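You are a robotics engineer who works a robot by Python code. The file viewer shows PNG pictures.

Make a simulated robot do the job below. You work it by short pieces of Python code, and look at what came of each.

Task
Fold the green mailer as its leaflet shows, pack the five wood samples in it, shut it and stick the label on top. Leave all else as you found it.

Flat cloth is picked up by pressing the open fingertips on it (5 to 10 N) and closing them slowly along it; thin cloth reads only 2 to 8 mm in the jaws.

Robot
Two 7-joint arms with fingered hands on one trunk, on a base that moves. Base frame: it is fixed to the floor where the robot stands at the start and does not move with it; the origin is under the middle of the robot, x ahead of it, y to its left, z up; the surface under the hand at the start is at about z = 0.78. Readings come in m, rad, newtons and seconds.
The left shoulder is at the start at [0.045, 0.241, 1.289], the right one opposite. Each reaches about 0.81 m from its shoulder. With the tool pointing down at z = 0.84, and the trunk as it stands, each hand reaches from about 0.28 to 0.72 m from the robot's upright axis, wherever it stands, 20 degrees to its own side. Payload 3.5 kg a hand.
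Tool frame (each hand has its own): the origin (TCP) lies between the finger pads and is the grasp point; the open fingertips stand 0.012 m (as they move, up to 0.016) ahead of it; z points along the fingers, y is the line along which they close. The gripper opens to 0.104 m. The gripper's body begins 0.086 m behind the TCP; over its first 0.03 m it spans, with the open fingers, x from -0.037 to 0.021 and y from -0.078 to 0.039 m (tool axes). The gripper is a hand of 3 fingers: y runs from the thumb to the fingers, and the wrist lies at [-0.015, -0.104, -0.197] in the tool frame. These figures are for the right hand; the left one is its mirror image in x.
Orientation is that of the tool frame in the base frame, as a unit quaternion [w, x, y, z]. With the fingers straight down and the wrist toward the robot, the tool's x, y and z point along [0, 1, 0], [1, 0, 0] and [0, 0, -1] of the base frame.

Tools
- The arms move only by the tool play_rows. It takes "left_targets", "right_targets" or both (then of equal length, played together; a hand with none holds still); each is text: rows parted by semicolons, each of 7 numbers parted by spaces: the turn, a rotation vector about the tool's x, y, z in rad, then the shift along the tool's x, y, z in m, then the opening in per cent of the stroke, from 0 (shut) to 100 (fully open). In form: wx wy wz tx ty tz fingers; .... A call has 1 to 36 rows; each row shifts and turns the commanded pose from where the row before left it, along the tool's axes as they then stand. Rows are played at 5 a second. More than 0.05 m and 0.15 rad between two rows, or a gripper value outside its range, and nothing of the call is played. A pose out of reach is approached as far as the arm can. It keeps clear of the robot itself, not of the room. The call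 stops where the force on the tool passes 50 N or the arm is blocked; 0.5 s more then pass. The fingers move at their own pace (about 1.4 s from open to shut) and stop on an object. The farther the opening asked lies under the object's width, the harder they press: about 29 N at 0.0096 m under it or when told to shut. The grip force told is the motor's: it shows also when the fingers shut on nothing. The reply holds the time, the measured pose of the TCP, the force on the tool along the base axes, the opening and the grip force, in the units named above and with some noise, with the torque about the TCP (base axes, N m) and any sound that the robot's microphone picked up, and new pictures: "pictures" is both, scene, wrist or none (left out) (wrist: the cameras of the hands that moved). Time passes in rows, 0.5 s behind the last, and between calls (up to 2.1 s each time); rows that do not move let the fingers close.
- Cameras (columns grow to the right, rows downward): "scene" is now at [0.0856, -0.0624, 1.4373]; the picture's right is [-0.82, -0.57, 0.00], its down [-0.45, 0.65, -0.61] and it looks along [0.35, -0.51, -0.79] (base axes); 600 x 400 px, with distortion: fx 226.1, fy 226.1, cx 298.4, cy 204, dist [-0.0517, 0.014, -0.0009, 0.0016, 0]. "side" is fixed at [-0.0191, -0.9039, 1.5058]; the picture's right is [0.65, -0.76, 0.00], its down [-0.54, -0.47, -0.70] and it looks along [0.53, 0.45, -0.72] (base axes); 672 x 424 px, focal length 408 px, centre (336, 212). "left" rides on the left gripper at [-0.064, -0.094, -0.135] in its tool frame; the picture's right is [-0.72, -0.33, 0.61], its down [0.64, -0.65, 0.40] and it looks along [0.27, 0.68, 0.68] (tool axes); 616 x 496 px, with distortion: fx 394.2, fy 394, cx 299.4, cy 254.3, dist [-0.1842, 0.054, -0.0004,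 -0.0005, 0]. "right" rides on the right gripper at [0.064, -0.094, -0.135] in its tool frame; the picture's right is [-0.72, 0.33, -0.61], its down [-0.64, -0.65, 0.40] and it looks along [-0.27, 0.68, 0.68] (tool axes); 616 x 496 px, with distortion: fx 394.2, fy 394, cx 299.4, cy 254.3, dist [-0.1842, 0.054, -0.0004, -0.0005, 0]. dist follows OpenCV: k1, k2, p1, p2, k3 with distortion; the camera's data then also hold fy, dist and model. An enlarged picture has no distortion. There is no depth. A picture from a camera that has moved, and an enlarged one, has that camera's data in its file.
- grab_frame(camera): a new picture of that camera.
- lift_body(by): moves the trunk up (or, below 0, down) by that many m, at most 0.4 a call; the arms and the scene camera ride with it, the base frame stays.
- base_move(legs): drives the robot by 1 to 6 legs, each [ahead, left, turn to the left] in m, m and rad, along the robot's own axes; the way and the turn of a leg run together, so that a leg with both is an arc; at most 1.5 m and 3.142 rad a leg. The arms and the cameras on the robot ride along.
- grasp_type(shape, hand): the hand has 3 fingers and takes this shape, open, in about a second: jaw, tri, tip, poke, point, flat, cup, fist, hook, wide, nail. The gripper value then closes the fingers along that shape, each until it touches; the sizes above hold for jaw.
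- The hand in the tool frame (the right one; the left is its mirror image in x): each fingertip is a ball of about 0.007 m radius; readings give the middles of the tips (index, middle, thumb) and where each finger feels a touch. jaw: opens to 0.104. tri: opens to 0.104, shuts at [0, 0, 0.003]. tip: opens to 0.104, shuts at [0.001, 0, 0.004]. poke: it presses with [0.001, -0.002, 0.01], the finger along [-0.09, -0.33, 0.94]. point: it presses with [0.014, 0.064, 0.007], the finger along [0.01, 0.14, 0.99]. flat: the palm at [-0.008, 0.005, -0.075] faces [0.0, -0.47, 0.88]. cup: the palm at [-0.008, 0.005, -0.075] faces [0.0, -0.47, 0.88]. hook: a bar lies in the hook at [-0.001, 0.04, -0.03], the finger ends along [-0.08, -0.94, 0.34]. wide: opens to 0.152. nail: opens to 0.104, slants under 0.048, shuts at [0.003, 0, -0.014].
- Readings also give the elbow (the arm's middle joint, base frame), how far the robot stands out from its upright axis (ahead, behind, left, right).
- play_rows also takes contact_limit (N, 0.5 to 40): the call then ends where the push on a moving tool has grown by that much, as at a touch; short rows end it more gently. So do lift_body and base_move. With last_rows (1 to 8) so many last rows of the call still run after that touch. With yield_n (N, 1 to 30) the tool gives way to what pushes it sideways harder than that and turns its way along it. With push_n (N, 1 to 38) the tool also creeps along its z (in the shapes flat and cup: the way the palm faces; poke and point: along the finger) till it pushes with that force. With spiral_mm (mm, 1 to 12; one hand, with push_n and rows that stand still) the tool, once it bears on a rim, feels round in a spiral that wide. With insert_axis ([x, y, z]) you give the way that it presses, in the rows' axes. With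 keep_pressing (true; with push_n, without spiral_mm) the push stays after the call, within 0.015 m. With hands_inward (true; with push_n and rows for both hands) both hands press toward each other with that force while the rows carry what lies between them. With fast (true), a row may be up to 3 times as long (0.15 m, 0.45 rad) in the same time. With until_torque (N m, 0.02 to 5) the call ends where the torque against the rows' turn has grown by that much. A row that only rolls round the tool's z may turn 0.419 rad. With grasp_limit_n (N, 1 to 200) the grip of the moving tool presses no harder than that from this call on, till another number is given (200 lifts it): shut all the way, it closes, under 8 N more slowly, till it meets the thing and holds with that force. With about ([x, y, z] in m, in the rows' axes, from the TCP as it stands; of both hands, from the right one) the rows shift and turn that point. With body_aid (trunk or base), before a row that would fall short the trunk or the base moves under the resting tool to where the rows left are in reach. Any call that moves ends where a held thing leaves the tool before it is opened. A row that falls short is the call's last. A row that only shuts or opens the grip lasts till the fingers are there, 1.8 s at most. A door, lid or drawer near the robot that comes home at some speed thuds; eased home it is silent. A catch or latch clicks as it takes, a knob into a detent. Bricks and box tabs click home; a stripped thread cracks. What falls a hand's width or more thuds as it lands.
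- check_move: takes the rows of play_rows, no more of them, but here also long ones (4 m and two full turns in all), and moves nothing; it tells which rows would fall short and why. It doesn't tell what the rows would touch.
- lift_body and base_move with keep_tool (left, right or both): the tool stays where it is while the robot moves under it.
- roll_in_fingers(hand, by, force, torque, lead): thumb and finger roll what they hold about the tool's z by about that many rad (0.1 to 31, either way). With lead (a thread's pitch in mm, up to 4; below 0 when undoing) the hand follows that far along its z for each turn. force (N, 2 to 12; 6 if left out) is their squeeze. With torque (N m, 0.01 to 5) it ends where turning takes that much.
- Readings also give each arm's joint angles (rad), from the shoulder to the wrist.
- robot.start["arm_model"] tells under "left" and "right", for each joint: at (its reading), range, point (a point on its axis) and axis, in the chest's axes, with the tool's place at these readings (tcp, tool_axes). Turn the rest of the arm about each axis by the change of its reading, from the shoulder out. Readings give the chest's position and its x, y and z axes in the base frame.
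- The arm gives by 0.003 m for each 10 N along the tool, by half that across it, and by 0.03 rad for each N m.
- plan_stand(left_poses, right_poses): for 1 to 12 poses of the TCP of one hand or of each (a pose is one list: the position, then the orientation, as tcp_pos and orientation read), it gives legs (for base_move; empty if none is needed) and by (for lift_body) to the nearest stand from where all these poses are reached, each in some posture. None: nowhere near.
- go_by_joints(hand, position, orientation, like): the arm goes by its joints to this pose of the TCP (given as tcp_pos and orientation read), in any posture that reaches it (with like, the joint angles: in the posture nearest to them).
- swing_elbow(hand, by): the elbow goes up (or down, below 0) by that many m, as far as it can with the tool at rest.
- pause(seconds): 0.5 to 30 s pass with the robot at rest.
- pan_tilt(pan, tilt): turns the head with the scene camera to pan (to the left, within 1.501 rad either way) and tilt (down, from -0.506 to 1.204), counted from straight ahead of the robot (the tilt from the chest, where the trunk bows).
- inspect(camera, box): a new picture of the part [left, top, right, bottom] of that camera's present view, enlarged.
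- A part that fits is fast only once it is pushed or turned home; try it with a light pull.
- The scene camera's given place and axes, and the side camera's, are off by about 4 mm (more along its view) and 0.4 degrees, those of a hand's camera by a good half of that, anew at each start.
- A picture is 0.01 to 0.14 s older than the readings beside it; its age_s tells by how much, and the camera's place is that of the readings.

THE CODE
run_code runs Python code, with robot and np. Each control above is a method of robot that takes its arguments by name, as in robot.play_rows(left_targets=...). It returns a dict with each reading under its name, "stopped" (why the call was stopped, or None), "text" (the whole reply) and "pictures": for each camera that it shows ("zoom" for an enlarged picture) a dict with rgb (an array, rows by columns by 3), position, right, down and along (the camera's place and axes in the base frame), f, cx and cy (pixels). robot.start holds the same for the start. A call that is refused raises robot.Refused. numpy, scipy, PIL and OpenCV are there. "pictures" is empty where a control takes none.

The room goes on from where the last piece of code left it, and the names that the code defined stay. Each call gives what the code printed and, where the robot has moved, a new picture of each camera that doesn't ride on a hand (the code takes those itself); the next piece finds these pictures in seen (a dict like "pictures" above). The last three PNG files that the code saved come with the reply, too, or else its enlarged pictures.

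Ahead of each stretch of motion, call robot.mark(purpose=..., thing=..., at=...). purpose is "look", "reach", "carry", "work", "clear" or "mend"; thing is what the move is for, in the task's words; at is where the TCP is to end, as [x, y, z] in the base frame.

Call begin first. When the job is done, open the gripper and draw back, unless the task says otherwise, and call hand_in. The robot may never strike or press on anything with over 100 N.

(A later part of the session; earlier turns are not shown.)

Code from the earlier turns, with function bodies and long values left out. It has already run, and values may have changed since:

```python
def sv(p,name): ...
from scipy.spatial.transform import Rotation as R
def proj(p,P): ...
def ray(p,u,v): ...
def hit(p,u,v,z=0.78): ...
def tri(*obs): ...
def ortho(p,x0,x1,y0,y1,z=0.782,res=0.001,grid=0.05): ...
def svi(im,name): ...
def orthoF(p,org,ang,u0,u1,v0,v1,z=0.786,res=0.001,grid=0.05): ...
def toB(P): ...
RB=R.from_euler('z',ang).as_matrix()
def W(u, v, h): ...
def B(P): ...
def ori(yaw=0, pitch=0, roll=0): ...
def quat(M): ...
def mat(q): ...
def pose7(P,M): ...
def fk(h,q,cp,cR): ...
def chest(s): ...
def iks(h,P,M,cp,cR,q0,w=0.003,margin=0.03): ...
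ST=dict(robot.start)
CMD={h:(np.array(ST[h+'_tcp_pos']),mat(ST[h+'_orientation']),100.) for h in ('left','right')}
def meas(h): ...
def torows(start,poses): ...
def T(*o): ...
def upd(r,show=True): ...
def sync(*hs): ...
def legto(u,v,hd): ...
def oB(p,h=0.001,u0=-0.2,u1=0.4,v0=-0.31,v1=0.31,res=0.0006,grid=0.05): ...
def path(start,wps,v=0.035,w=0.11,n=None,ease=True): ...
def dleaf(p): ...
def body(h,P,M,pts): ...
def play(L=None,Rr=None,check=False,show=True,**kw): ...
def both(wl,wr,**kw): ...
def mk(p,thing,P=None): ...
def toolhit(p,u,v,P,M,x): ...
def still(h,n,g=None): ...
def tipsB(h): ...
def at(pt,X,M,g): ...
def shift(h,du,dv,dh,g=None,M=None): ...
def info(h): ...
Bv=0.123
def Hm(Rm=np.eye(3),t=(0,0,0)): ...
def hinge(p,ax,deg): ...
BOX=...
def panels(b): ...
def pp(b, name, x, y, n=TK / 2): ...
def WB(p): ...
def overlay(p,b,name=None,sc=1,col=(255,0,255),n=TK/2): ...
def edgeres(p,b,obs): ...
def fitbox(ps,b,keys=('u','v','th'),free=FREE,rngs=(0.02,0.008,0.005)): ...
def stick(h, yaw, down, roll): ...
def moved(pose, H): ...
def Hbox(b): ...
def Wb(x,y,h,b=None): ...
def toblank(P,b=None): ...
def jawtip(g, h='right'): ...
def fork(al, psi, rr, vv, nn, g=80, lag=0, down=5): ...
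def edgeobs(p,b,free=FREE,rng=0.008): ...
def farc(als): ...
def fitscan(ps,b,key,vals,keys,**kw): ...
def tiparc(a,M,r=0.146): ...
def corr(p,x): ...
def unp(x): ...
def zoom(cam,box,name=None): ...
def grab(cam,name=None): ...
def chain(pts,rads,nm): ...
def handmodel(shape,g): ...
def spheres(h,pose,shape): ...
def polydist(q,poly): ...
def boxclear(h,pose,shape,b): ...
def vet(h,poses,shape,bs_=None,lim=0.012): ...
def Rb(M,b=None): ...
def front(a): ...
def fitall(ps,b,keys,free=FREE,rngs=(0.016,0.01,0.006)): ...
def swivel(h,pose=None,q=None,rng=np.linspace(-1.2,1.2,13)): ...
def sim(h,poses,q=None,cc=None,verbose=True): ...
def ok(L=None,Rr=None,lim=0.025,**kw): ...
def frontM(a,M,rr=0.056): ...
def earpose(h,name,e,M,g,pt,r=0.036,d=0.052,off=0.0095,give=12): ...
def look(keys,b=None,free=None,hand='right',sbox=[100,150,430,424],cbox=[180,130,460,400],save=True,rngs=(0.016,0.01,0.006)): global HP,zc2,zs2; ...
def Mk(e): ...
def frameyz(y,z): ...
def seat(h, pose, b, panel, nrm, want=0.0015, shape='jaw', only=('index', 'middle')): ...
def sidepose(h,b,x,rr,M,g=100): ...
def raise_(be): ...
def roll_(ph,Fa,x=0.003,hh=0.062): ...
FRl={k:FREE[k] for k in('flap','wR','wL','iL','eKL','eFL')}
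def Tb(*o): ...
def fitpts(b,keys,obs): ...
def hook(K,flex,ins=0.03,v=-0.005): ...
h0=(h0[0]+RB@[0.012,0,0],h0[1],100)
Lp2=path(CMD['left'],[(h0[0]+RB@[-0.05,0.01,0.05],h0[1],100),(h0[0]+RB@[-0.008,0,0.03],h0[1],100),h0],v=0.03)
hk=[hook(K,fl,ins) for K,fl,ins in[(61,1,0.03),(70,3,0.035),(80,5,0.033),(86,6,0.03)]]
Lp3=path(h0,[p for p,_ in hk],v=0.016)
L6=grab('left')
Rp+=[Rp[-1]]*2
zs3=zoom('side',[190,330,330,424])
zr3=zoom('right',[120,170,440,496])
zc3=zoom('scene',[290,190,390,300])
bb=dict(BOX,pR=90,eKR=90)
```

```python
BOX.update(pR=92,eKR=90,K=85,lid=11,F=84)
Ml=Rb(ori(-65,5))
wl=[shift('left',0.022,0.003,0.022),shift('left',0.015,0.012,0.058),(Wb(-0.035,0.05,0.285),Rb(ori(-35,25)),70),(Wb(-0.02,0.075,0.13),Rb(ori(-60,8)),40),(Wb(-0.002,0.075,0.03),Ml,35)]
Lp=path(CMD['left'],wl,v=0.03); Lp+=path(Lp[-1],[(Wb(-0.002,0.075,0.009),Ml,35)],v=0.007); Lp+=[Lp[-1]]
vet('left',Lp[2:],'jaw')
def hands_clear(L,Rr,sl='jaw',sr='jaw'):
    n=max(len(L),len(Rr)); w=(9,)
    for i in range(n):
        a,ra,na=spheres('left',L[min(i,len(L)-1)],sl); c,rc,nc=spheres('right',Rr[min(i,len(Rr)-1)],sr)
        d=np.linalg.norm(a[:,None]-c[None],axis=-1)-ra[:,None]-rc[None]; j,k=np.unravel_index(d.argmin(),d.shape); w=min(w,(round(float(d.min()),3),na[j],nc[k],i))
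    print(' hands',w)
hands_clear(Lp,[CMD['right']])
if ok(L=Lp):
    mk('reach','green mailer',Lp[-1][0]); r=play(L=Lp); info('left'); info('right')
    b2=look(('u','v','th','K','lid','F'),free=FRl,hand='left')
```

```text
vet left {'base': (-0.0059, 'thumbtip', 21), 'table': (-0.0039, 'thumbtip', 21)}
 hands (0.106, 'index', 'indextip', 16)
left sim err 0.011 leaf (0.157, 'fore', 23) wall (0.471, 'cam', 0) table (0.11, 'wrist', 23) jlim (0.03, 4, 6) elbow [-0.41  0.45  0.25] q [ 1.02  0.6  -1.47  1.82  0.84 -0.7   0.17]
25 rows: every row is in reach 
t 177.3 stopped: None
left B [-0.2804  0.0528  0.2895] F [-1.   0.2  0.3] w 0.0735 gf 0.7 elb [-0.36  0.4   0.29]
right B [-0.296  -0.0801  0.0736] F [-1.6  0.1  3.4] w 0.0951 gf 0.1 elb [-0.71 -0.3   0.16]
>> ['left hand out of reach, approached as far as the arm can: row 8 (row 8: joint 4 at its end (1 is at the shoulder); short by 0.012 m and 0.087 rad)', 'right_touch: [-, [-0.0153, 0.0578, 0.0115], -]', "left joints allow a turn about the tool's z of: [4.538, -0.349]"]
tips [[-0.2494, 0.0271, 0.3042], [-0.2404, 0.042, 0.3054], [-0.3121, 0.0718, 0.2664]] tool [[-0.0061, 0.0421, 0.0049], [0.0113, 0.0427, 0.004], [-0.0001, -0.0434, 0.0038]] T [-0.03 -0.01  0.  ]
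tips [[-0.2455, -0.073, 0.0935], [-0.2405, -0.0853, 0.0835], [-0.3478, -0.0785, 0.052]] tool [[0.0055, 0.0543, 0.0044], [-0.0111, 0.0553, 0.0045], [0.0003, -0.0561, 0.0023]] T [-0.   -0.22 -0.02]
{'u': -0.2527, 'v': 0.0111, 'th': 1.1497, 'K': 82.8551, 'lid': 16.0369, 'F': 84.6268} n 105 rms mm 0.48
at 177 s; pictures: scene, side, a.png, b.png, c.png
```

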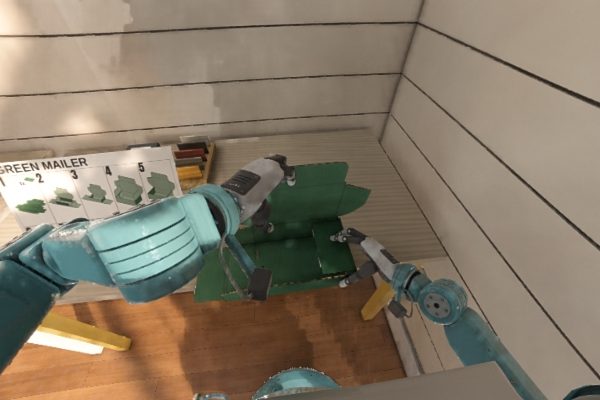

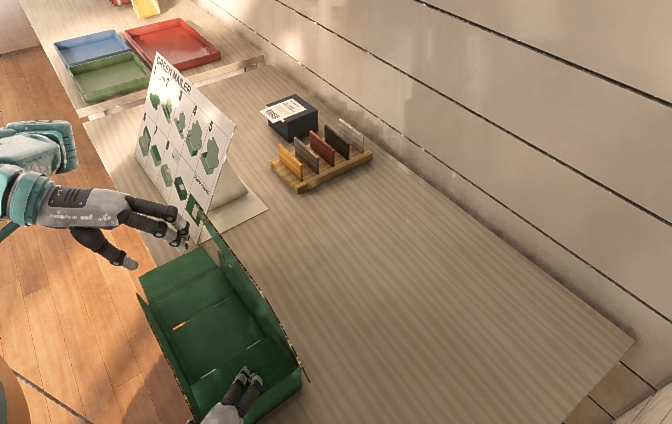

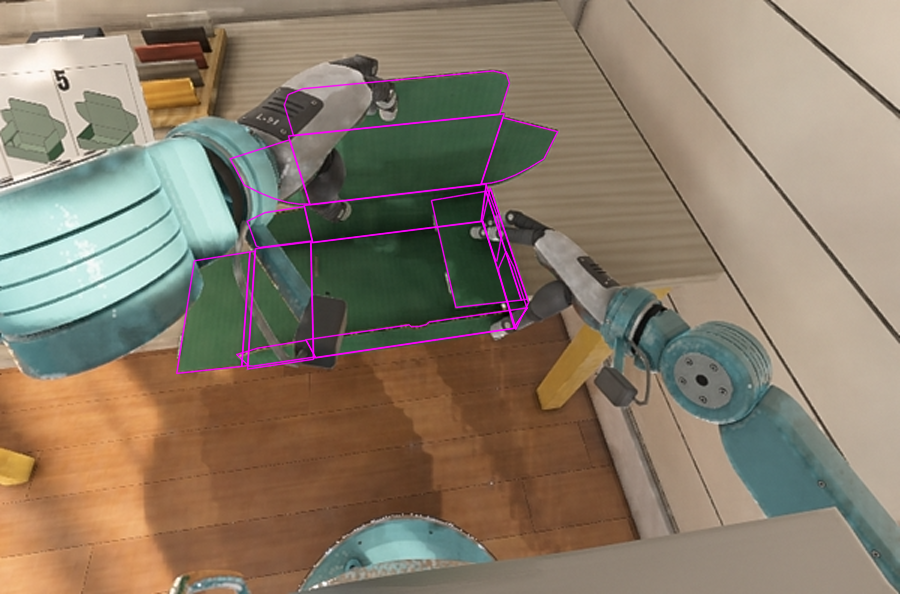

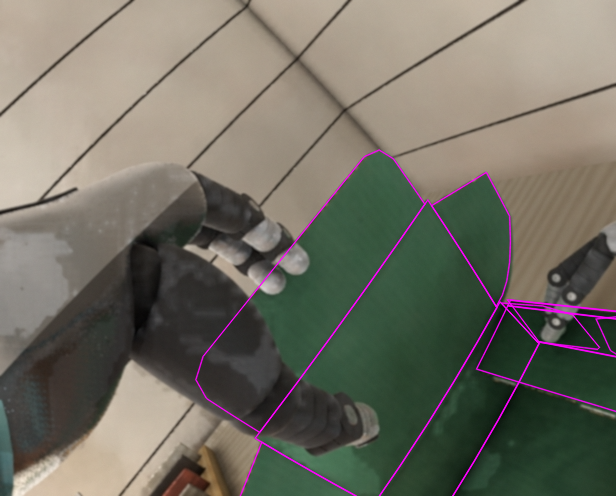

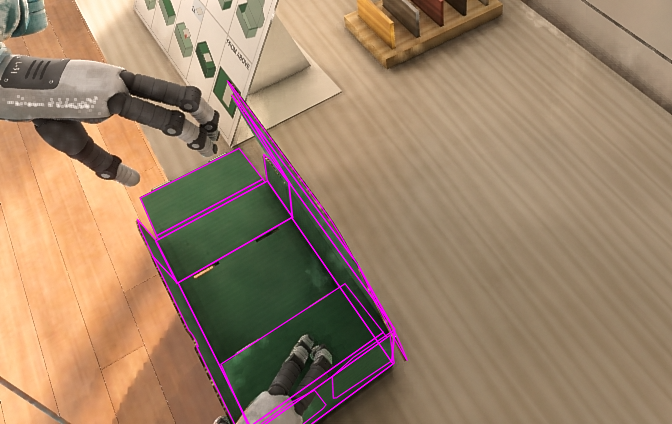

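```python
BOX.update(b2)
def ok(L=None,Rr=None,lim=0.025,**kw):
    if L is not None and Rr is not None:
        n=max(len(L),len(Rr)); L=L+[L[-1]]*(n-len(L)); Rr=Rr+[Rr[-1]]*(n-len(Rr))
    a={}; good=True
    for h,X in(('left',L),('right',Rr)):
        if X is None: continue
        a[h+'_targets']=torows(CMD[h],X); q,me,ml,mw,mt=sim(h,X); good&=(min(ml[0],mw[0],mt[0])>=lim) and me<0.002
    t=robot.check_move(**a)['text']; print(len(L or Rr),'rows:',t.split('\n')[0] if 'every' in t else t.split('\nleft fingertips')[0].split('\nright fingertips')[0],'' if good else 'NOT GOOD')
    return good and 'every' in t
Ml=Rb(ori(-65,5))
CMD['left']=meas('left')+(70,)
Lp=path(CMD['left'],[(Wb(-0.018,0.055,0.20),Rb(ori(-45,15)),55),(Wb(-0.01,0.072,0.10),Rb(ori(-60,8)),40),(Wb(-0.002,0.075,0.032),Ml,35)],v=0.033)
vet('left',Lp,'jaw')
if ok(L=Lp):
    mk('reach','green mailer',Lp[-1][0]); r=play(L=Lp); print(toblank(ST['left_tcp_pos']),R.from_matrix(meas('left')[1].T@Ml).magnitude())
```

```text
vet left {}
left sim err 0.005 leaf (0.167, 'fore', 10) wall (0.534, 'palm', 0) table (0.133, 'wrist', 10) jlim (0.03, 4, 0) elbow [-0.41  0.45  0.26] q [ 1.06  0.62 -1.46  1.87  0.86 -0.74  0.19]
11 rows: every row is in reach NOT GOOD
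at 177 s; pictures: scene, side
```

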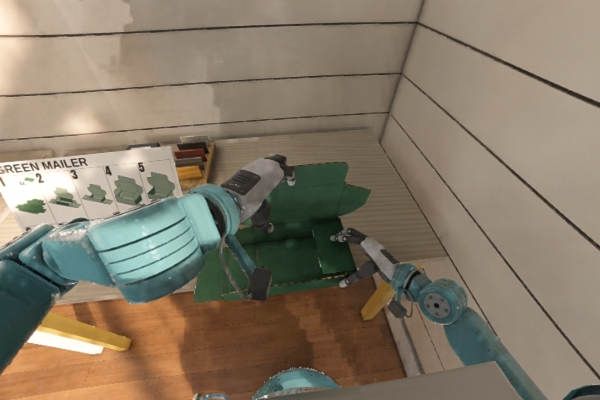

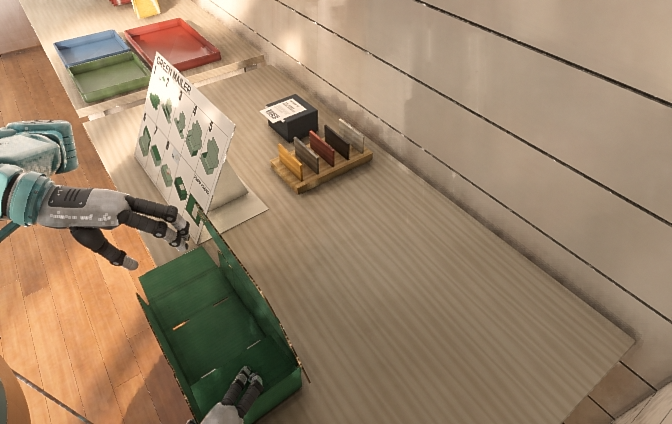

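```python
Lp=path(CMD['left'],[(Wb(-0.026,0.03,0.25),Rb(ori(-34,14)),58),(Wb(-0.022,0.045,0.18),Rb(ori(-44,8)),48),(Wb(-0.01,0.07,0.10),Rb(ori(-60,6)),40),(Wb(-0.002,0.075,0.032),Ml,35)],v=0.033)
vet('left',Lp,'jaw'); q,me,*_=sim('left',Lp[1:])
ok(L=Lp)
if me<0.002:
    mk('reach','green mailer',Lp[-1][0]); r=play(L=Lp); print(toblank(ST['left_tcp_pos']),R.from_matrix(meas('left')[1].T@Ml).magnitude())
```

```text
vet left {}
left sim err 0.000 leaf (0.167, 'fore', 11) wall (0.512, 'palm', 2) table (0.133, 'wrist', 11) jlim (0.06, 4, 0) elbow [-0.41  0.45  0.25] q [ 1.    0.62 -1.38  1.87  0.86 -0.78  0.14]
left sim err 0.003 leaf (0.167, 'fore', 12) wall (0.512, 'palm', 3) table (0.133, 'wrist', 12) jlim (0.03, 4, 0) elbow [-0.41  0.45  0.25] q [ 1.    0.62 -1.39  1.87  0.86 -0.78  0.15]
13 rows: every row is in reach NOT GOOD
t 180.3 stopped: None
left B [-0.2541  0.0833  0.0328] F [ 0.9 -0.1  0.1] w 0.0376 gf 0.1 elb [-0.41  0.45  0.25]
right B [-0.2965 -0.0811  0.074 ] F [-0.6 -0.5  3.1] w 0.0953 gf 0.0 elb [-0.71 -0.3   0.16]
>> ['right_touch: [-, [-0.0155, 0.0564, 0.0122], -]', "left joints allow a turn about the tool's z of: [3.142, -1.92]"]
[0.00010505 0.07215882 0.0328    ] 0.008113654977912952
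at 180 s; pictures: scene, side
```

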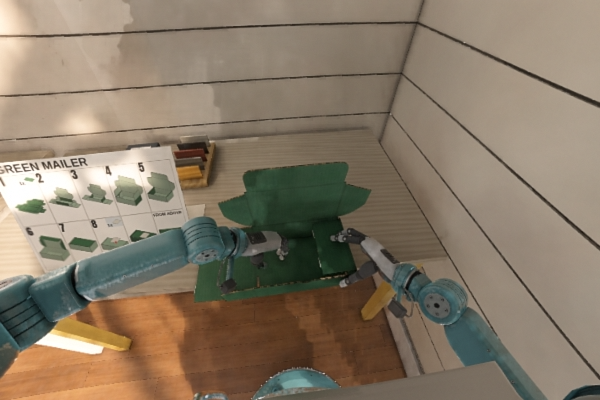

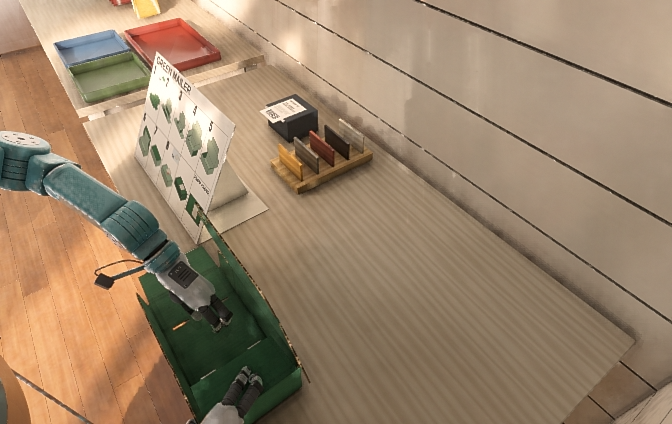

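```python
def Rbm(M): return Rb(M)
def tuck(h,ph,x=0.0,r2=0.048,hT=None,lean=0.22,squeeze=0.0,xT=-0.008,be=90):
    s,n=(-1,'R') if h=='right' else (1,'L')
    b=dict(BOX,**{'s'+n:be,'p'+n:min(ph,90),'i'+n:max(0,ph-90),'eF'+n:90,'eK'+n:90}); b0=dict(b,u=0,v=0,th=0)
    f=pp(b0,'i'+n,x,s*(0.206+r2),-np.interp(ph,[90,150],[0.0095,0.0075])+squeeze/2)
    hT=np.interp(ph,[90,135,180],[0.06,0.046,0.031]) if hT is None else hT
    t=pp(b0,'s'+n,x+xT,s*(Bv+hT),-0.0075+squeeze/2)
    g=np.clip((np.linalg.norm(f-t)-0.015)/0.104*100,0,100)
    return at(jawtip(g,h),Wb(*f),Rb(frameyz(f-t,[lean,0,-1])),g),b
def swiv(h,psi,eps,zh,g,r,ph=93,x=0.004,want=-0.0005):
    s,n=(-1,'R') if h=='right' else (1,'L')
    b=dict(BOX,**{'s'+n:90,'p'+n:90,'i'+n:ph-90}); ps,ep=np.radians(psi),np.radians(eps)
    M=Rb(frameyz([np.cos(ps)*np.cos(ep),-s*np.sin(ps)*np.cos(ep),np.sin(ep)],[zh[0],-s*zh[1],zh[2]]))
    return seat(h,at(jawtip(g,h),WB(pp(b,'i'+n,x,s*(0.199+r),-0.014)),M,g),b,'i'+n,np.array([0,0,1.]),want=want),b
print(RB.T@CMD['right'][1], boxclear('right',CMD['right'],'jaw',dict(BOX,pR=90,iR=2))['iR'])
sw=[swiv('right',5,12,(0.1,0.62,-0.75),98,0.046),swiv('right',25,3,(0.1,0.35,-0.9),100,0.054),swiv('right',50,3,(0.12,0.15,-1),98,0.055),swiv('right',72,12,(0.2,0.05,-1),78,0.055,ph=95,x=0.001)]
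tk=[tuck('right',ph) for ph in (98,112,126,140,154,166)]+[tuck('right',180,squeeze=0.0)]
for p,b in sw+tk: print(round(p[2]),end=''); vet('right',[p],'jaw',b,0.008)
Rs=path(CMD['right'],[p for p,_ in sw]+[tk[0][0]],v=0.012,w=0.09); Rt=path(Rs[-1],[p for p,_ in tk[1:]],v=0.006,w=0.06)
vet('right',Rs,'jaw',dict(BOX,pR=90,iR=4),0.008); ok(Rr=Rs); sim('right',Rs+Rt); hands_clear([CMD['left']],Rs+Rt); print(len(Rs),len(Rt))
```

```text
[[-0.23073705  0.93687763  0.26271796]
 [ 0.74698348 -0.00246364  0.66483803]
 [ 0.62351912  0.34964874 -0.69926366]] (-0.0034, 'middletip')
98 vet right {'iR': (-0.0005, 'middletip', 0)}
100 vet right {'iR': (-0.0005, 'middletip', 0)}
98 vet right {'iR': (-0.0005, 'middletip', 0)}
78 vet right {'iR': (-0.0005, 'indextip', 0)}
51 vet right {'eFR': (0.0018, 'thumbtip', 0), 'sR': (-0.0007, 'thumbtip', 0), 'pR': (0.0038, 'thumb', 0), 'iR': (-0.0, 'indextip', 0)}
49 vet right {'eFR': (0.0018, 'thumbtip', 0), 'sR': (-0.0007, 'thumbtip', 0), 'pR': (0.0034, 'thumb', 0), 'iR': (-0.0001, 'indextip', 0)}
44 vet right {'eFR': (0.0017, 'thumbtip', 0), 'sR': (-0.0008, 'thumbtip', 0), 'pR': (0.0016, 'thumb', 0), 'iR': (-0.0001, 'indextip', 0)}
37 vet right {'eFR': (0.0016, 'thumbtip', 0), 'sR': (-0.0009, 'thumbtip', 0), 'pR': (0.0007, 'thumb', 0), 'iR': (-0.0001, 'indextip', 0)}
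29 vet right {'eFR': (0.0011, 'thumb', 0), 'sR': (-0.0014, 'thumb', 0), 'pR': (-0.0006, 'thumb', 0), 'iR': (-0.0006, 'middletip', 0)}
21 vet right {'eFR': (0.0007, 'thumb', 0), 'sR': (-0.0018, 'thumb', 0), 'pR': (0.0001, 'thumb', 0), 'iR': (-0.0013, 'middletip', 0)}
10 vet right {'eFR': (0.0011, 'thumb', 0), 'eKR': (0.002, 'middletip', 0), 'sR': (-0.0014, 'thumb', 0), 'pR': (0.0009, 'thumb', 0), 'iR': (-0.0025, 'middletip', 0)}
 vet right {'F': (0.006, 'thumbtip', 11), 'iR': (-0.004, 'indextip', 26), 'eFR': (0.0018, 'thumbtip', 26), 'sR': (-0.0012, 'thumbtip', 26), 'pR': (0.0032, 'thumb', 26)}
right sim err 0.000 leaf (0.39, 'tcp', 2) wall (0.043, 'upper', 22) table (0.139, 'wrist', 0) jlim (0.2, 4, 6) elbow [-0.55 -0.38  0.2 ] q [ 0.31  0.75 -0.41  1.95  1.46 -0.99 -1.11]
27 rows: every row is in reach 
right sim err 0.000 leaf (0.368, 'palm', 36) wall (0.043, 'upper', 22) table (0.139, 'wrist', 0) jlim (0.2, 4, 6) elbow [-0.52 -0.36  0.19] q [ 0.46  0.68 -0.63  2.02  0.86 -1.26 -0.57]
 hands (0.083, 'index', 'indextip', 10)
27 13
at 180 s; pictures: scene, side
```

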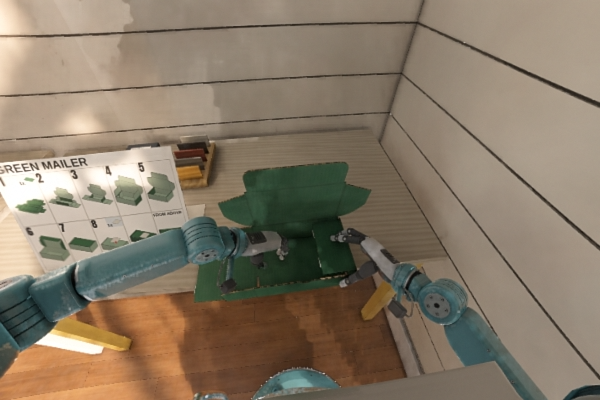

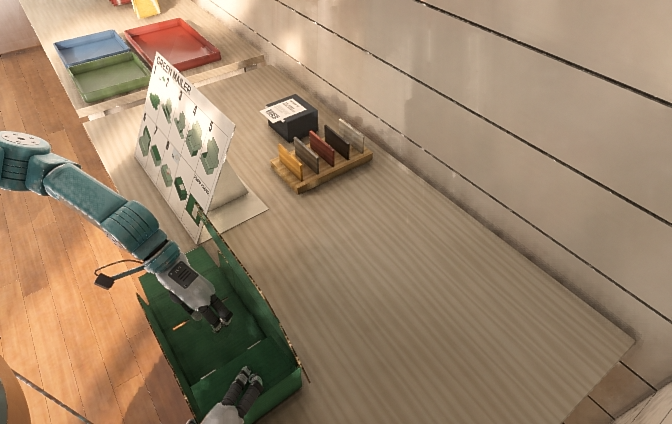

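```python
sw=[swiv('right',5,12,(0.1,0.62,-0.75),98,0.046,want=-0.0025),swiv('right',25,3,(0.1,0.35,-0.9),100,0.054,want=-0.002),swiv('right',50,3,(0.12,0.15,-1),98,0.055,want=-0.002),swiv('right',72,12,(0.2,0.05,-1),78,0.055,ph=95,x=0.001,want=-0.0015)]
Rs=path(CMD['right'],[p for p,_ in sw]+[tk[0][0]],v=0.013,w=0.1)
Lp=path(CMD['left'],[(Wb(-0.002,0.075,0.009),Ml,35)],v=0.008)
Rs=still('right',len(Lp)-1)+Rs+[Rs[-1]]*2
if ok(Lp,Rs):
    mk('work','green mailer right side wall',Rs[-1][0]); r=play(Lp,Rs); info('right')
    b2=look(('u','v','th','K','lid','F'),tk[0][1],free=FRl)
```

```text
left sim err 0.000 leaf (0.156, 'fore', 4) wall (0.547, 'palm', 0) table (0.11, 'wrist', 4) jlim (0.65, 4, 0) elbow [-0.42  0.45  0.24] q [ 0.96  0.6  -1.4   1.81  0.84 -0.73  0.12]
right sim err 0.000 leaf (0.389, 'tcp', 7) wall (0.043, 'upper', 24) table (0.137, 'wrist', 0) jlim (0.21, 4, 9) elbow [-0.55 -0.38  0.2 ] q [ 0.31  0.75 -0.42  1.95  1.46 -0.99 -1.11]
31 rows: every row is in reach 
t 187.0 stopped: None
left B [-0.2554  0.0847  0.0169] F [-2.8  3.7 15.6] w 0.0392 gf 0.1 elb [-0.42  0.45  0.24]
right B [-0.2568 -0.0895  0.0734] F [ 0.2 -3.8 -1.1] w 0.0503 gf 4.6 elb [-0.55 -0.37  0.2 ]
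>> ['left_mean force: [-2.32, 3.55, 16.14]', 'left_touch: [-, -, [-0.0037, -0.0298, 0.0105]]', 'right_mean force: [-0.38, -1.24, 1.06]', 'right_touch: [[0.0095, 0.0325, 0.0127], -, [0.0007, -0.0285, 0.0046]]', "left joints allow a turn about the tool's z of: [3.142, -2.094]", "right joints allow a turn about the tool's z of: [1.571, -4.014]"]
tips [[-0.2584, -0.0583, 0.0778], [-0.2418, -0.0607, 0.0822], [-0.2597, -0.1205, 0.0598]] tool [[0.0058, 0.0306, 0.0046], [-0.0115, 0.0313, 0.004], [0.0005, -0.0339, 0.0028]] T [0.03 0.04 0.  ]
{'u': -0.2491, 'v': 0.0112, 'th': 2.6731, 'K': 82.9499, 'lid': 16.2821, 'F': 83.8898} n 123 rms mm 0.76
at 187 s; pictures: scene, side, a.png, b.png, c.png
```

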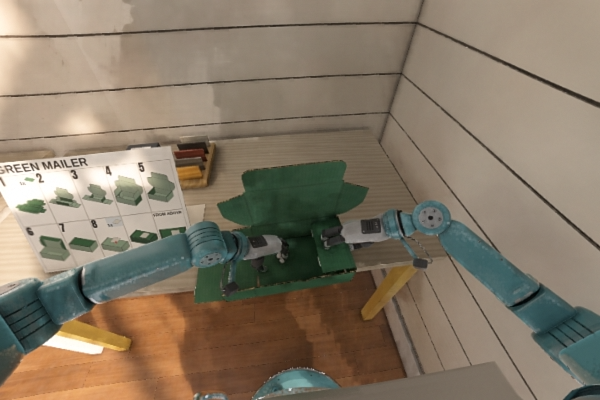

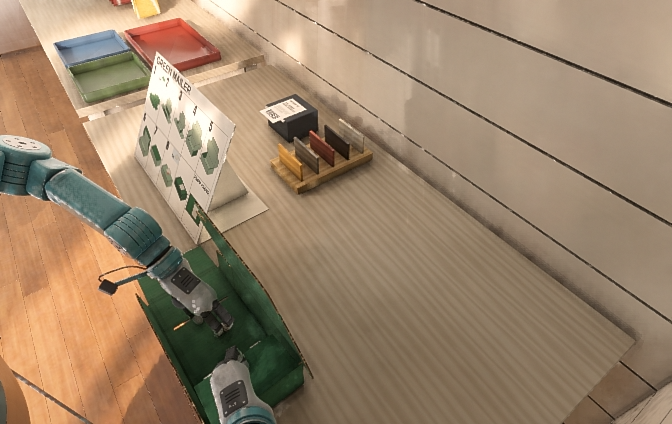

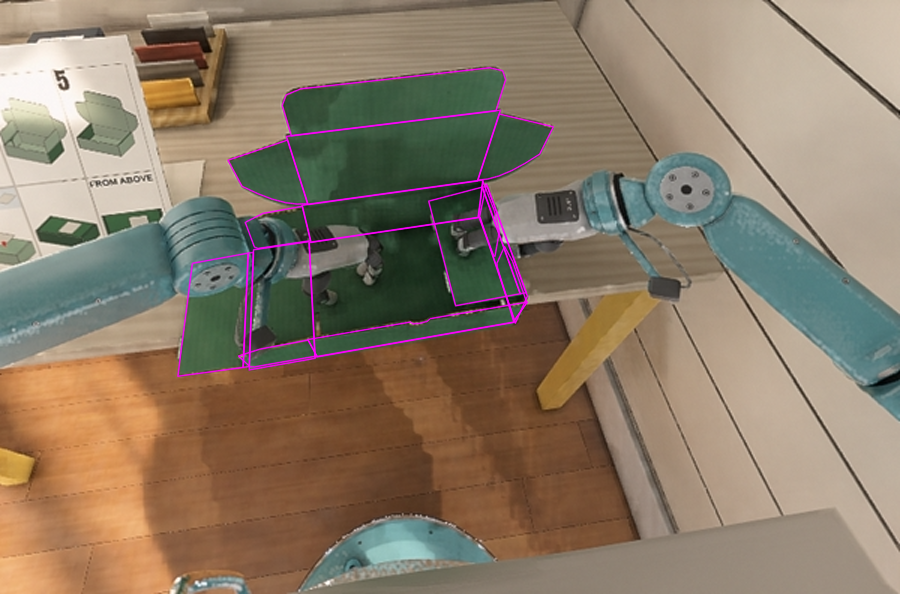

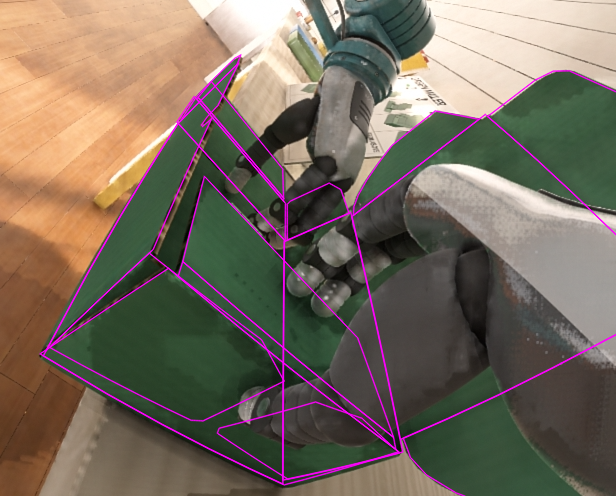

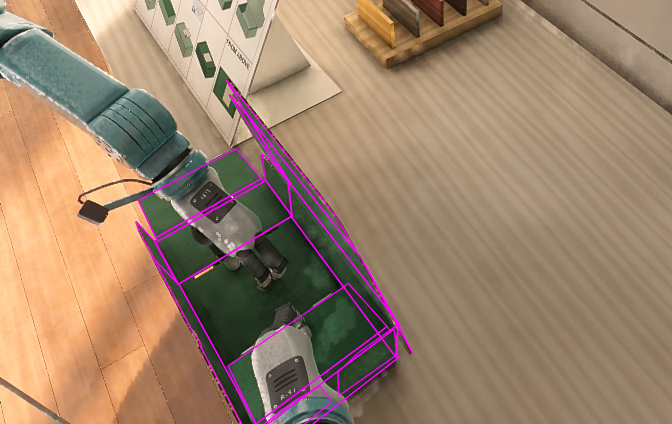

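```python
BOX.update({k:b2[k] for k in ['u','v','th','K','lid','F','wR','wL','flap']})
print(BOX)
_=look(None,b=BOX)
info('right'); info('left')
print(ST['text'])
```

```text
{'u': np.float64(-0.24909139873812375), 'v': np.float64(0.01120323725745877), 'th': np.float64(2.6731193042499073), 'tilt': 0.0, 'uE': -0.291, 'F': np.float64(83.88975384214231), 'K': np.float64(82.9499430232653), 'lid': np.float64(16.28210176811419), 'flap': 0, 'eFR': 90, 'eFL': 0.0, 'eKR': 90, 'eKL': 0.0, 'wR': 8.962539487903856, 'wL': 0, 'sR': 89.5, 'sL': 0.0, 'pR': 92, 'pL': 0.0, 'iR': 0, 'iL': 0.0}
tips [[-0.2584, -0.0583, 0.0778], [-0.2418, -0.0607, 0.0822], [-0.2597, -0.1205, 0.0598]] tool [[0.0058, 0.0306, 0.0046], [-0.0115, 0.0313, 0.004], [0.0005, -0.0339, 0.0028]] T [0.03 0.04 0.  ]
tips [[-0.2499, 0.0586, 0.0146], [-0.235, 0.067, 0.015], [-0.2664, 0.1086, 0.012]] tool [[-0.0066, 0.0256, 0.0045], [0.0105, 0.0247, 0.004], [0.0007, -0.0266, 0.0027]] T [0.42 0.31 0.02]
clock: 0.0
left_tcp_pos: [0.4717, -0.0346, 1.0825]
left_orientation: [0.0, 0.707, 0.707, 0.0]
left_wrist_force: [-0.1, 1.2, 0.3]
left_torque: [0.05, 0.0, -0.04]
left_grip_width: 0.1038
left_gripper_force: 0.0
left_shape: jaw
left_fingertips: [[-0.006, 0.0586, 0.0035], [0.0108, 0.059, 0.0036], [0.0005, -0.0593, 0.0024]]
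left_joint angles: [0.815, -0.222, -0.721, 1.765, -0.11, -1.984, 0.7]
left_elbow: [0.2575, 0.1557, 1.0892]
right_tcp_pos: [0.3279, -0.4755, 0.9426]
right_orientation: [0.001, 0.707, 0.707, -0.001]
right_wrist_force: [0.2, 0.7, 0.1]
right_torque: [0.01, 0.03, -0.02]
right_grip_width: 0.1033
right_gripper_force: 0.0
right_shape: jaw
right_fingertips: [[0.0063, 0.058, 0.0023], [-0.0114, 0.0586, 0.0043], [-0.0004, -0.0589, 0.0017]]
right_joint angles: [-0.492, 0.723, 0.627, 2.094, 0.939, -1.155, -0.056]
right_elbow: [-0.0518, -0.4526, 1.0935]
trunk travel left (down, up): [-0.384, 0.37]
robot x, y, heading: [-0.0014, 0.0021, -0.001]
stands out: [0.548, 0.24, 0.304, 0.543]
chest position: [0.0254, -0.0, 1.2905]
chest axes: [[0.9975, 0.0, -0.0701], [0.0, 1.0, 0.0], [0.0701, 0.0, 0.9975]]
head pan, tilt: [-0.967, 0.909]
at 187 s; pictures: a.png, b.png, c.png
```

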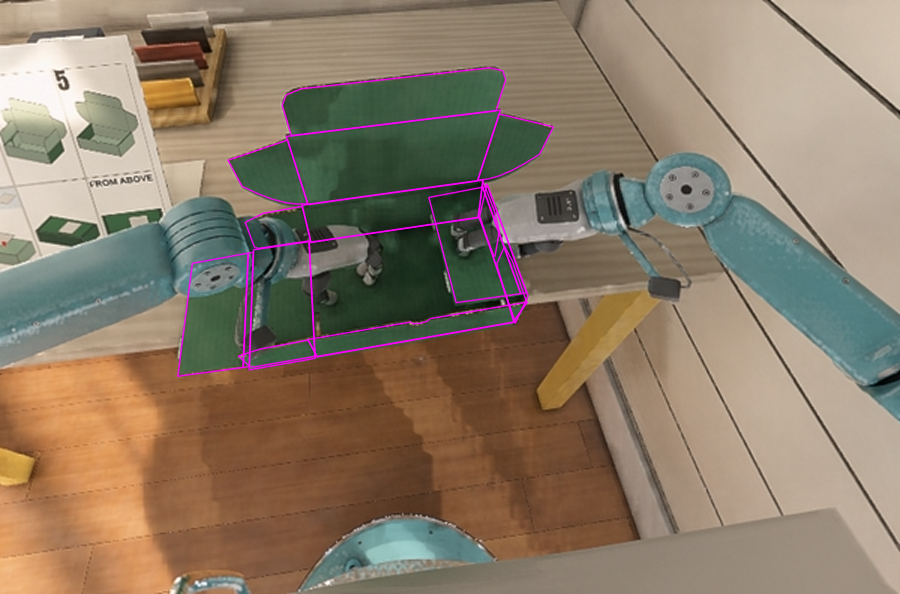

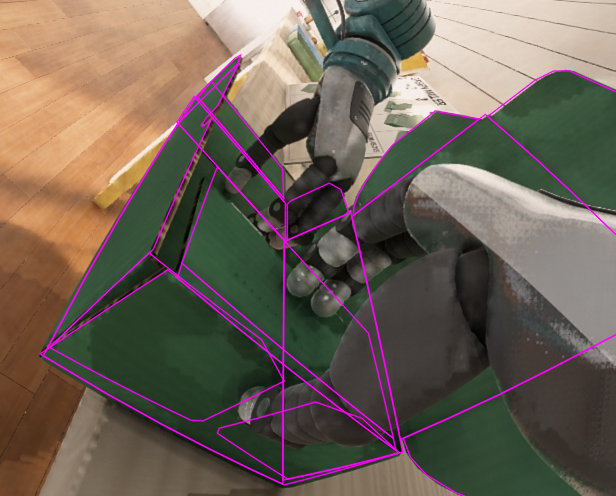

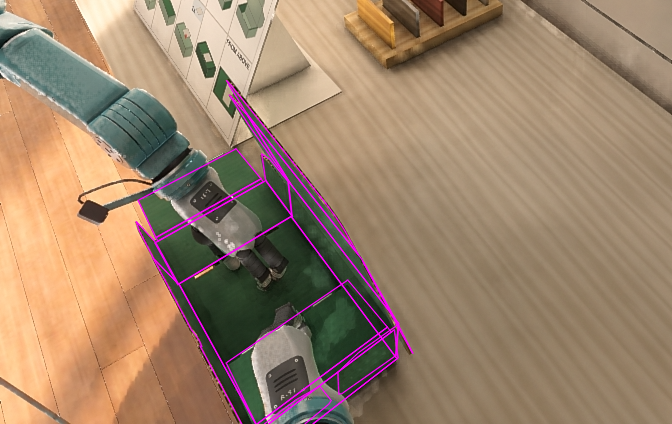

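```python
tk=[tuck('right',ph) for ph in (112,126,140,154,166,180)]
for p,b in tk: print(toblank(p[0]).round(4),round(p[2],1),(RB.T@p[1]).round(2).T.tolist())
print(toblank(CMD['right'][0]).round(4),CMD['right'][2],(RB.T@CMD['right'][1]).round(2).T.tolist())
vet('right',[p for p,b in tk],'jaw',[b for p,b in tk])
Rr=path(CMD['right'],[p for p,b in tk],v=0.006,w=0.06)
print(len(Rr)); hands_clear([CMD['left']],Rr); ok(None,Rr)
for p,b in tk: print({k:v for k,v in boxclear('right',p,'jaw',b).items() if v[0]<0.006})
```

```text
[-0.0072 -0.0994  0.064 ] 48.7 [[-0.97, 0.12, -0.21], [0.08, 0.97, 0.21], [0.23, 0.19, -0.95]]
[-0.0071 -0.101   0.056 ] 43.9 [[-0.97, 0.11, -0.21], [0.09, 0.99, 0.11], [0.22, 0.09, -0.97]]
[-0.0071 -0.104   0.0485] 37.2 [[-0.97, 0.1, -0.21], [0.1, 0.99, 0.01], [0.21, -0.01, -0.98]]
[-0.007  -0.1082  0.042 ] 28.9 [[-0.97, 0.11, -0.21], [0.13, 0.99, -0.07], [0.2, -0.09, -0.97]]
[-0.0069 -0.1123  0.0374] 20.7 [[-0.97, 0.15, -0.21], [0.17, 0.98, -0.11], [0.19, -0.15, -0.97]]
[-0.0067 -0.1177  0.0333] 10.1 [[-0.95, 0.24, -0.21], [0.27, 0.96, -0.12], [0.17, -0.17, -0.97]]
[-0.0135 -0.099   0.0723] 51.4979389287537 [[-0.96, 0.17, -0.21], [0.1, 0.94, 0.32], [0.25, 0.29, -0.92]]
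 vet right {'eFR': (0.0007, 'thumb', 4), 'sR': (-0.0018, 'thumb', 4), 'pR': (-0.0006, 'thumb', 3), 'iR': (-0.0025, 'middletip', 5), 'eKR': (0.002, 'middletip', 5)}
13
 hands (0.085, 'index', 'index', 3)
right sim err 0.000 leaf (0.367, 'palm', 9) wall (0.049, 'upper', 0) table (0.145, 'cam', 0) jlim (0.53, 4, 12) elbow [-0.51 -0.36  0.2 ] q [ 0.5   0.68 -0.65  1.98  0.89 -1.25 -0.61]
13 rows: every row is in reach 
{'eFR': (0.0018, 'thumbtip'), 'sR': (-0.0007, 'thumbtip'), 'pR': (0.0034, 'thumb'), 'iR': (-0.0001, 'indextip')}
{'eFR': (0.0017, 'thumbtip'), 'sR': (-0.0008, 'thumbtip'), 'pR': (0.0016, 'thumb'), 'iR': (-0.0001, 'indextip')}
{'eFR': (0.0016, 'thumbtip'), 'sR': (-0.0009, 'thumbtip'), 'pR': (0.0007, 'thumb'), 'iR': (-0.0001, 'indextip')}
{'eFR': (0.0011, 'thumb'), 'sR': (-0.0014, 'thumb'), 'pR': (-0.0006, 'thumb'), 'iR': (-0.0006, 'middletip')}
{'eFR': (0.0007, 'thumb'), 'sR': (-0.0018, 'thumb'), 'pR': (0.0001, 'thumb'), 'iR': (-0.0013, 'middletip')}
{'eFR': (0.0011, 'thumb'), 'eKR': (0.002, 'middletip'), 'sR': (-0.0014, 'thumb'), 'pR': (0.0009, 'thumb'), 'iR': (-0.0025, 'middletip')}
at 187 s; pictures: scene, side
```

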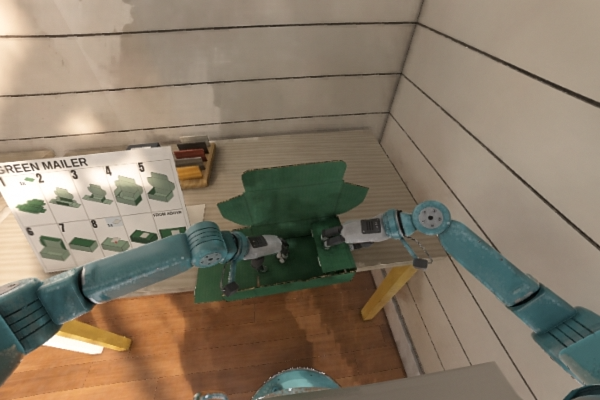

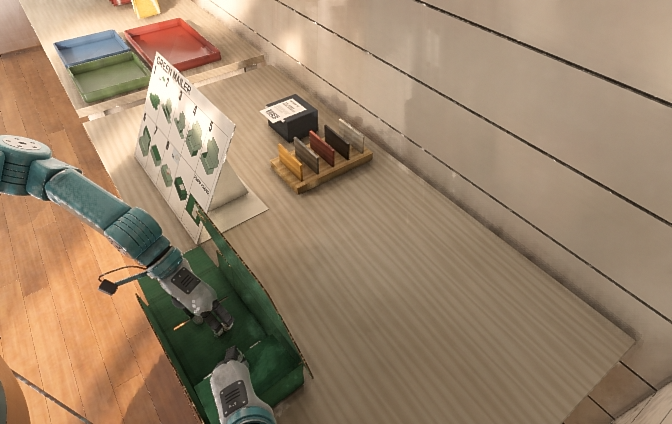

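```python
tk=[tuck('right',ph,xT=np.interp(ph,[112,175],[-0.008,-0.002])) for ph in (112,126,140,154,166)]
Rr=path(CMD['right'],[p for p,b in tk],v=0.006,w=0.06)
if ok(None,Rr):
    mk('work','right inner wall of the mailer',Rr[-1][0])
    r=play(None,Rr)
    info('right')
    print([ (k,v) for k,v in r.items() if 'touch' in k or 'sound' in k])
    b2=look(None,b=tk[-1][1])
```

```text
right sim err 0.000 leaf (0.37, 'palm', 8) wall (0.049, 'upper', 0) table (0.145, 'cam', 0) jlim (0.57, 4, 0) elbow [-0.49 -0.36  0.21] q [ 0.57  0.69 -0.69  1.91  1.06 -1.27 -0.87]
11 rows: every row is in reach 
t 189.9 stopped: None
left B [-0.2551  0.084   0.0168] F [-1.8  2.8 16.6] w 0.0372 gf 0.1 elb [-0.42  0.45  0.25]
right B [-0.2474 -0.1025  0.0384] F [ 0.2 -1.5  2.9] w 0.0273 gf 11.9 elb [-0.49 -0.36  0.21]
>> ['left_touch: [-, -, [-0.0049, -0.0301, 0.0117]]', 'right_touch: [[0.0063, 0.0121, 0.0046], [-0.0112, 0.0116, 0.0044], [0.0009, -0.012, 0.0014]]', "right joints allow a turn about the tool's z of: [1.92, -3.316]"]
tips [[-0.2518, -0.0857, 0.0324], [-0.2364, -0.086, 0.0356], [-0.2478, -0.1203, 0.0389]] tool [[0.0057, 0.0172, 0.003], [-0.0101, 0.017, 0.0031], [0.0003, -0.0178, 0.0015]] T [ 0.03  0.01 -0.04]
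[('left_touch', [None, None, [-0.0049, -0.0301, 0.0117]]), ('right_touch', [[0.0063, 0.0121, 0.0046], [-0.0112, 0.0116, 0.0044], [0.0009, -0.012, 0.0014]])]
at 190 s; pictures: scene, side, a.png, b.png, c.png
```

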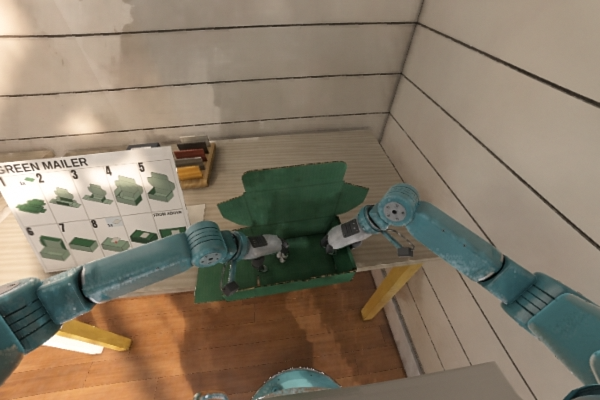

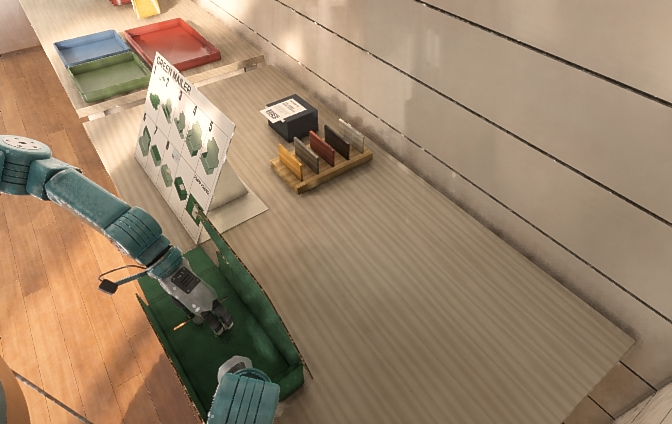

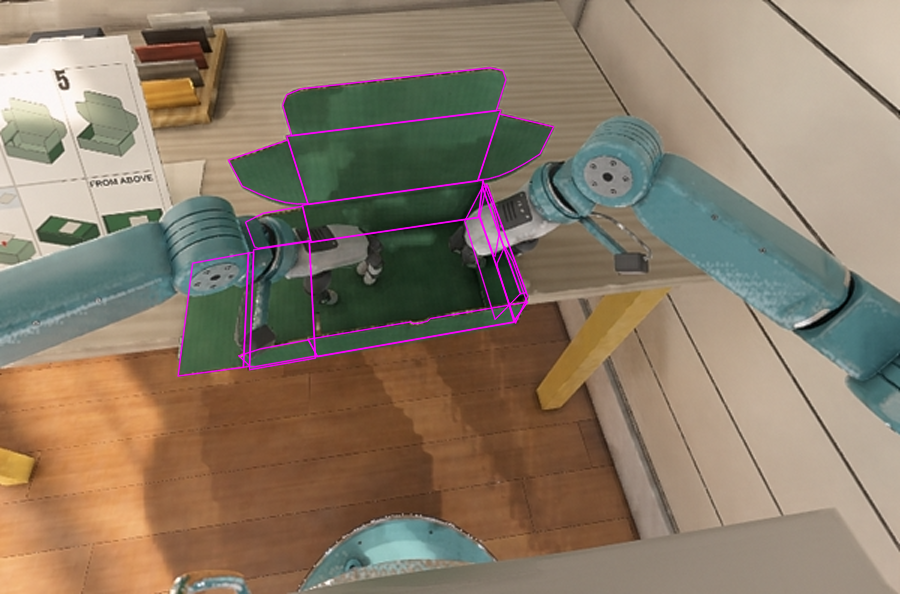

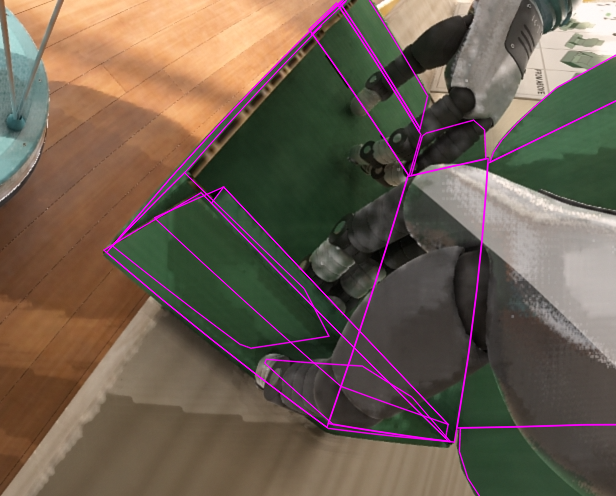

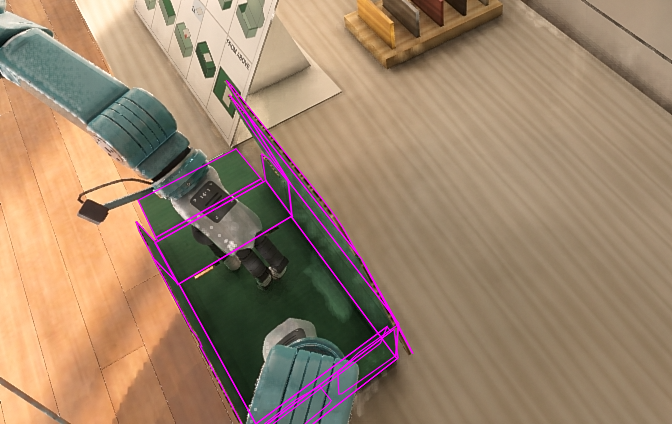

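```python
z1=zoom('right',[90,130,390,400]); z2=zoom('scene',[290,205,370,290]); z3=grab('left')
from PIL import Image
def gam(p,name,g=0.55):
    Image.fromarray((255*(p['rgb']/255.)**g).astype(np.uint8)).save(name)
gam(z1,'a.png'); gam(z2,'b.png'); gam(z3,'c.png')
```

```text
at 190 s; pictures: a.png, b.png, c.png
```

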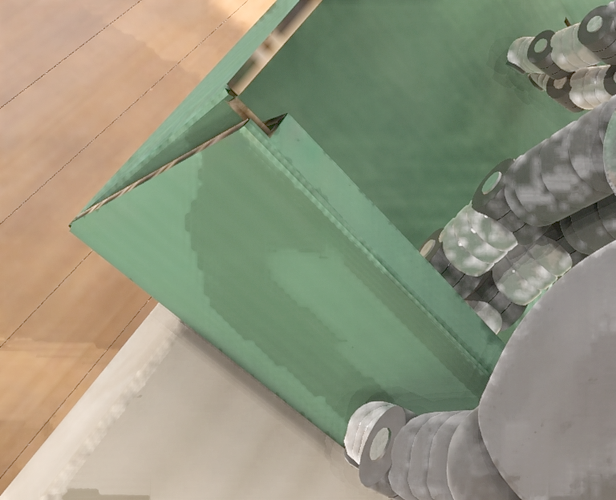

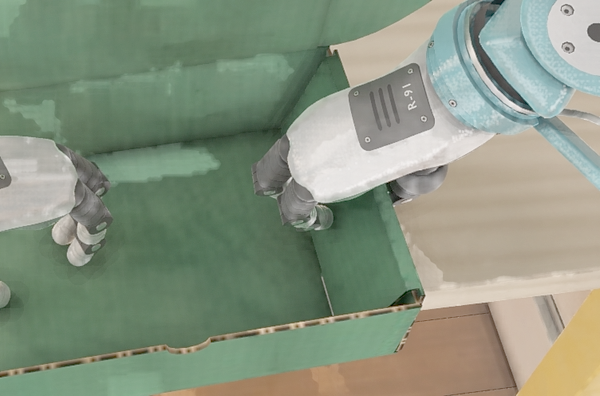

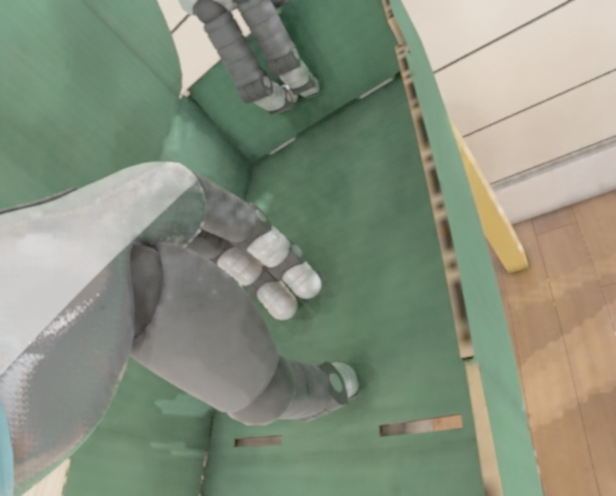

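```python
def sounds(r): print([l for l in r['text'].split('\n') if 'sound' in l.lower() or 'click' in l.lower() or 'micro' in l.lower()])
p1=tuck('right',174,xT=-0.002)[0]; p2=tuck('right',180,xT=-0.001)[0]
p2=(p2[0]+np.array([0,0,-0.002]),p2[1],3)
Rr=path(CMD['right'],[p1,p2],v=0.003,w=0.05)
Rr+= [Rr[-1]]*2
if ok(None,Rr):
    mk('work','right inner wall tabs',Rr[-1][0])
    r=play(None,Rr,grasp_limit_n=22)
    info('right'); sounds(r)
    z1=zoom('right',[90,130,390,400]); z2=zoom('scene',[290,205,370,290]); z3=zoom('left',[170,0,450,225])
    gam(z1,'a.png'); gam(z2,'b.png'); gam(z3,'c.png')
```

```text
right sim err 0.000 leaf (0.37, 'palm', 0) wall (0.067, 'upper', 3) table (0.142, 'cam', 4) jlim (0.6, 4, 0) elbow [-0.49 -0.36  0.21] q [ 0.58  0.7  -0.69  1.88  1.09 -1.26 -0.94]
7 rows: every row is in reach 
t 191.4 stopped: None
left B [-0.2551  0.0861  0.0167] F [-0.7  2.9 15. ] w 0.039 gf 0.0 elb [-0.42  0.45  0.24]
right B [-0.2463 -0.1031  0.0385] F [-2.5  2.2 14.9] w 0.0205 gf 21.7 elb [-0.49 -0.36  0.21]
>> ['left_mean force: [-0.83, 2.92, 13.87]', 'left_touch: [-, -, [-0.0037, -0.0292, 0.0107]]', 'right_mean force: [-1.58, 3.9, 15.43]', 'right_touch: [[0.0057, 0.0126, 0.0047], [-0.0081, 0.0126, 0.0081], [0.0014, -0.0117, 0.0013]]', "right joints allow a turn about the tool's z of: [1.92, -3.316]"]
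tips [[-0.2518, -0.0888, 0.0318], [-0.2349, -0.0873, 0.0361], [-0.2462, -0.1197, 0.0383]] tool [[0.0064, 0.015, 0.0038], [-0.011, 0.0159, 0.0032], [0.0005, -0.0165, 0.002]] T [ 0.2  -0.   -0.05]
[]
at 192 s; pictures: scene, side, a.png, b.png, c.png
```

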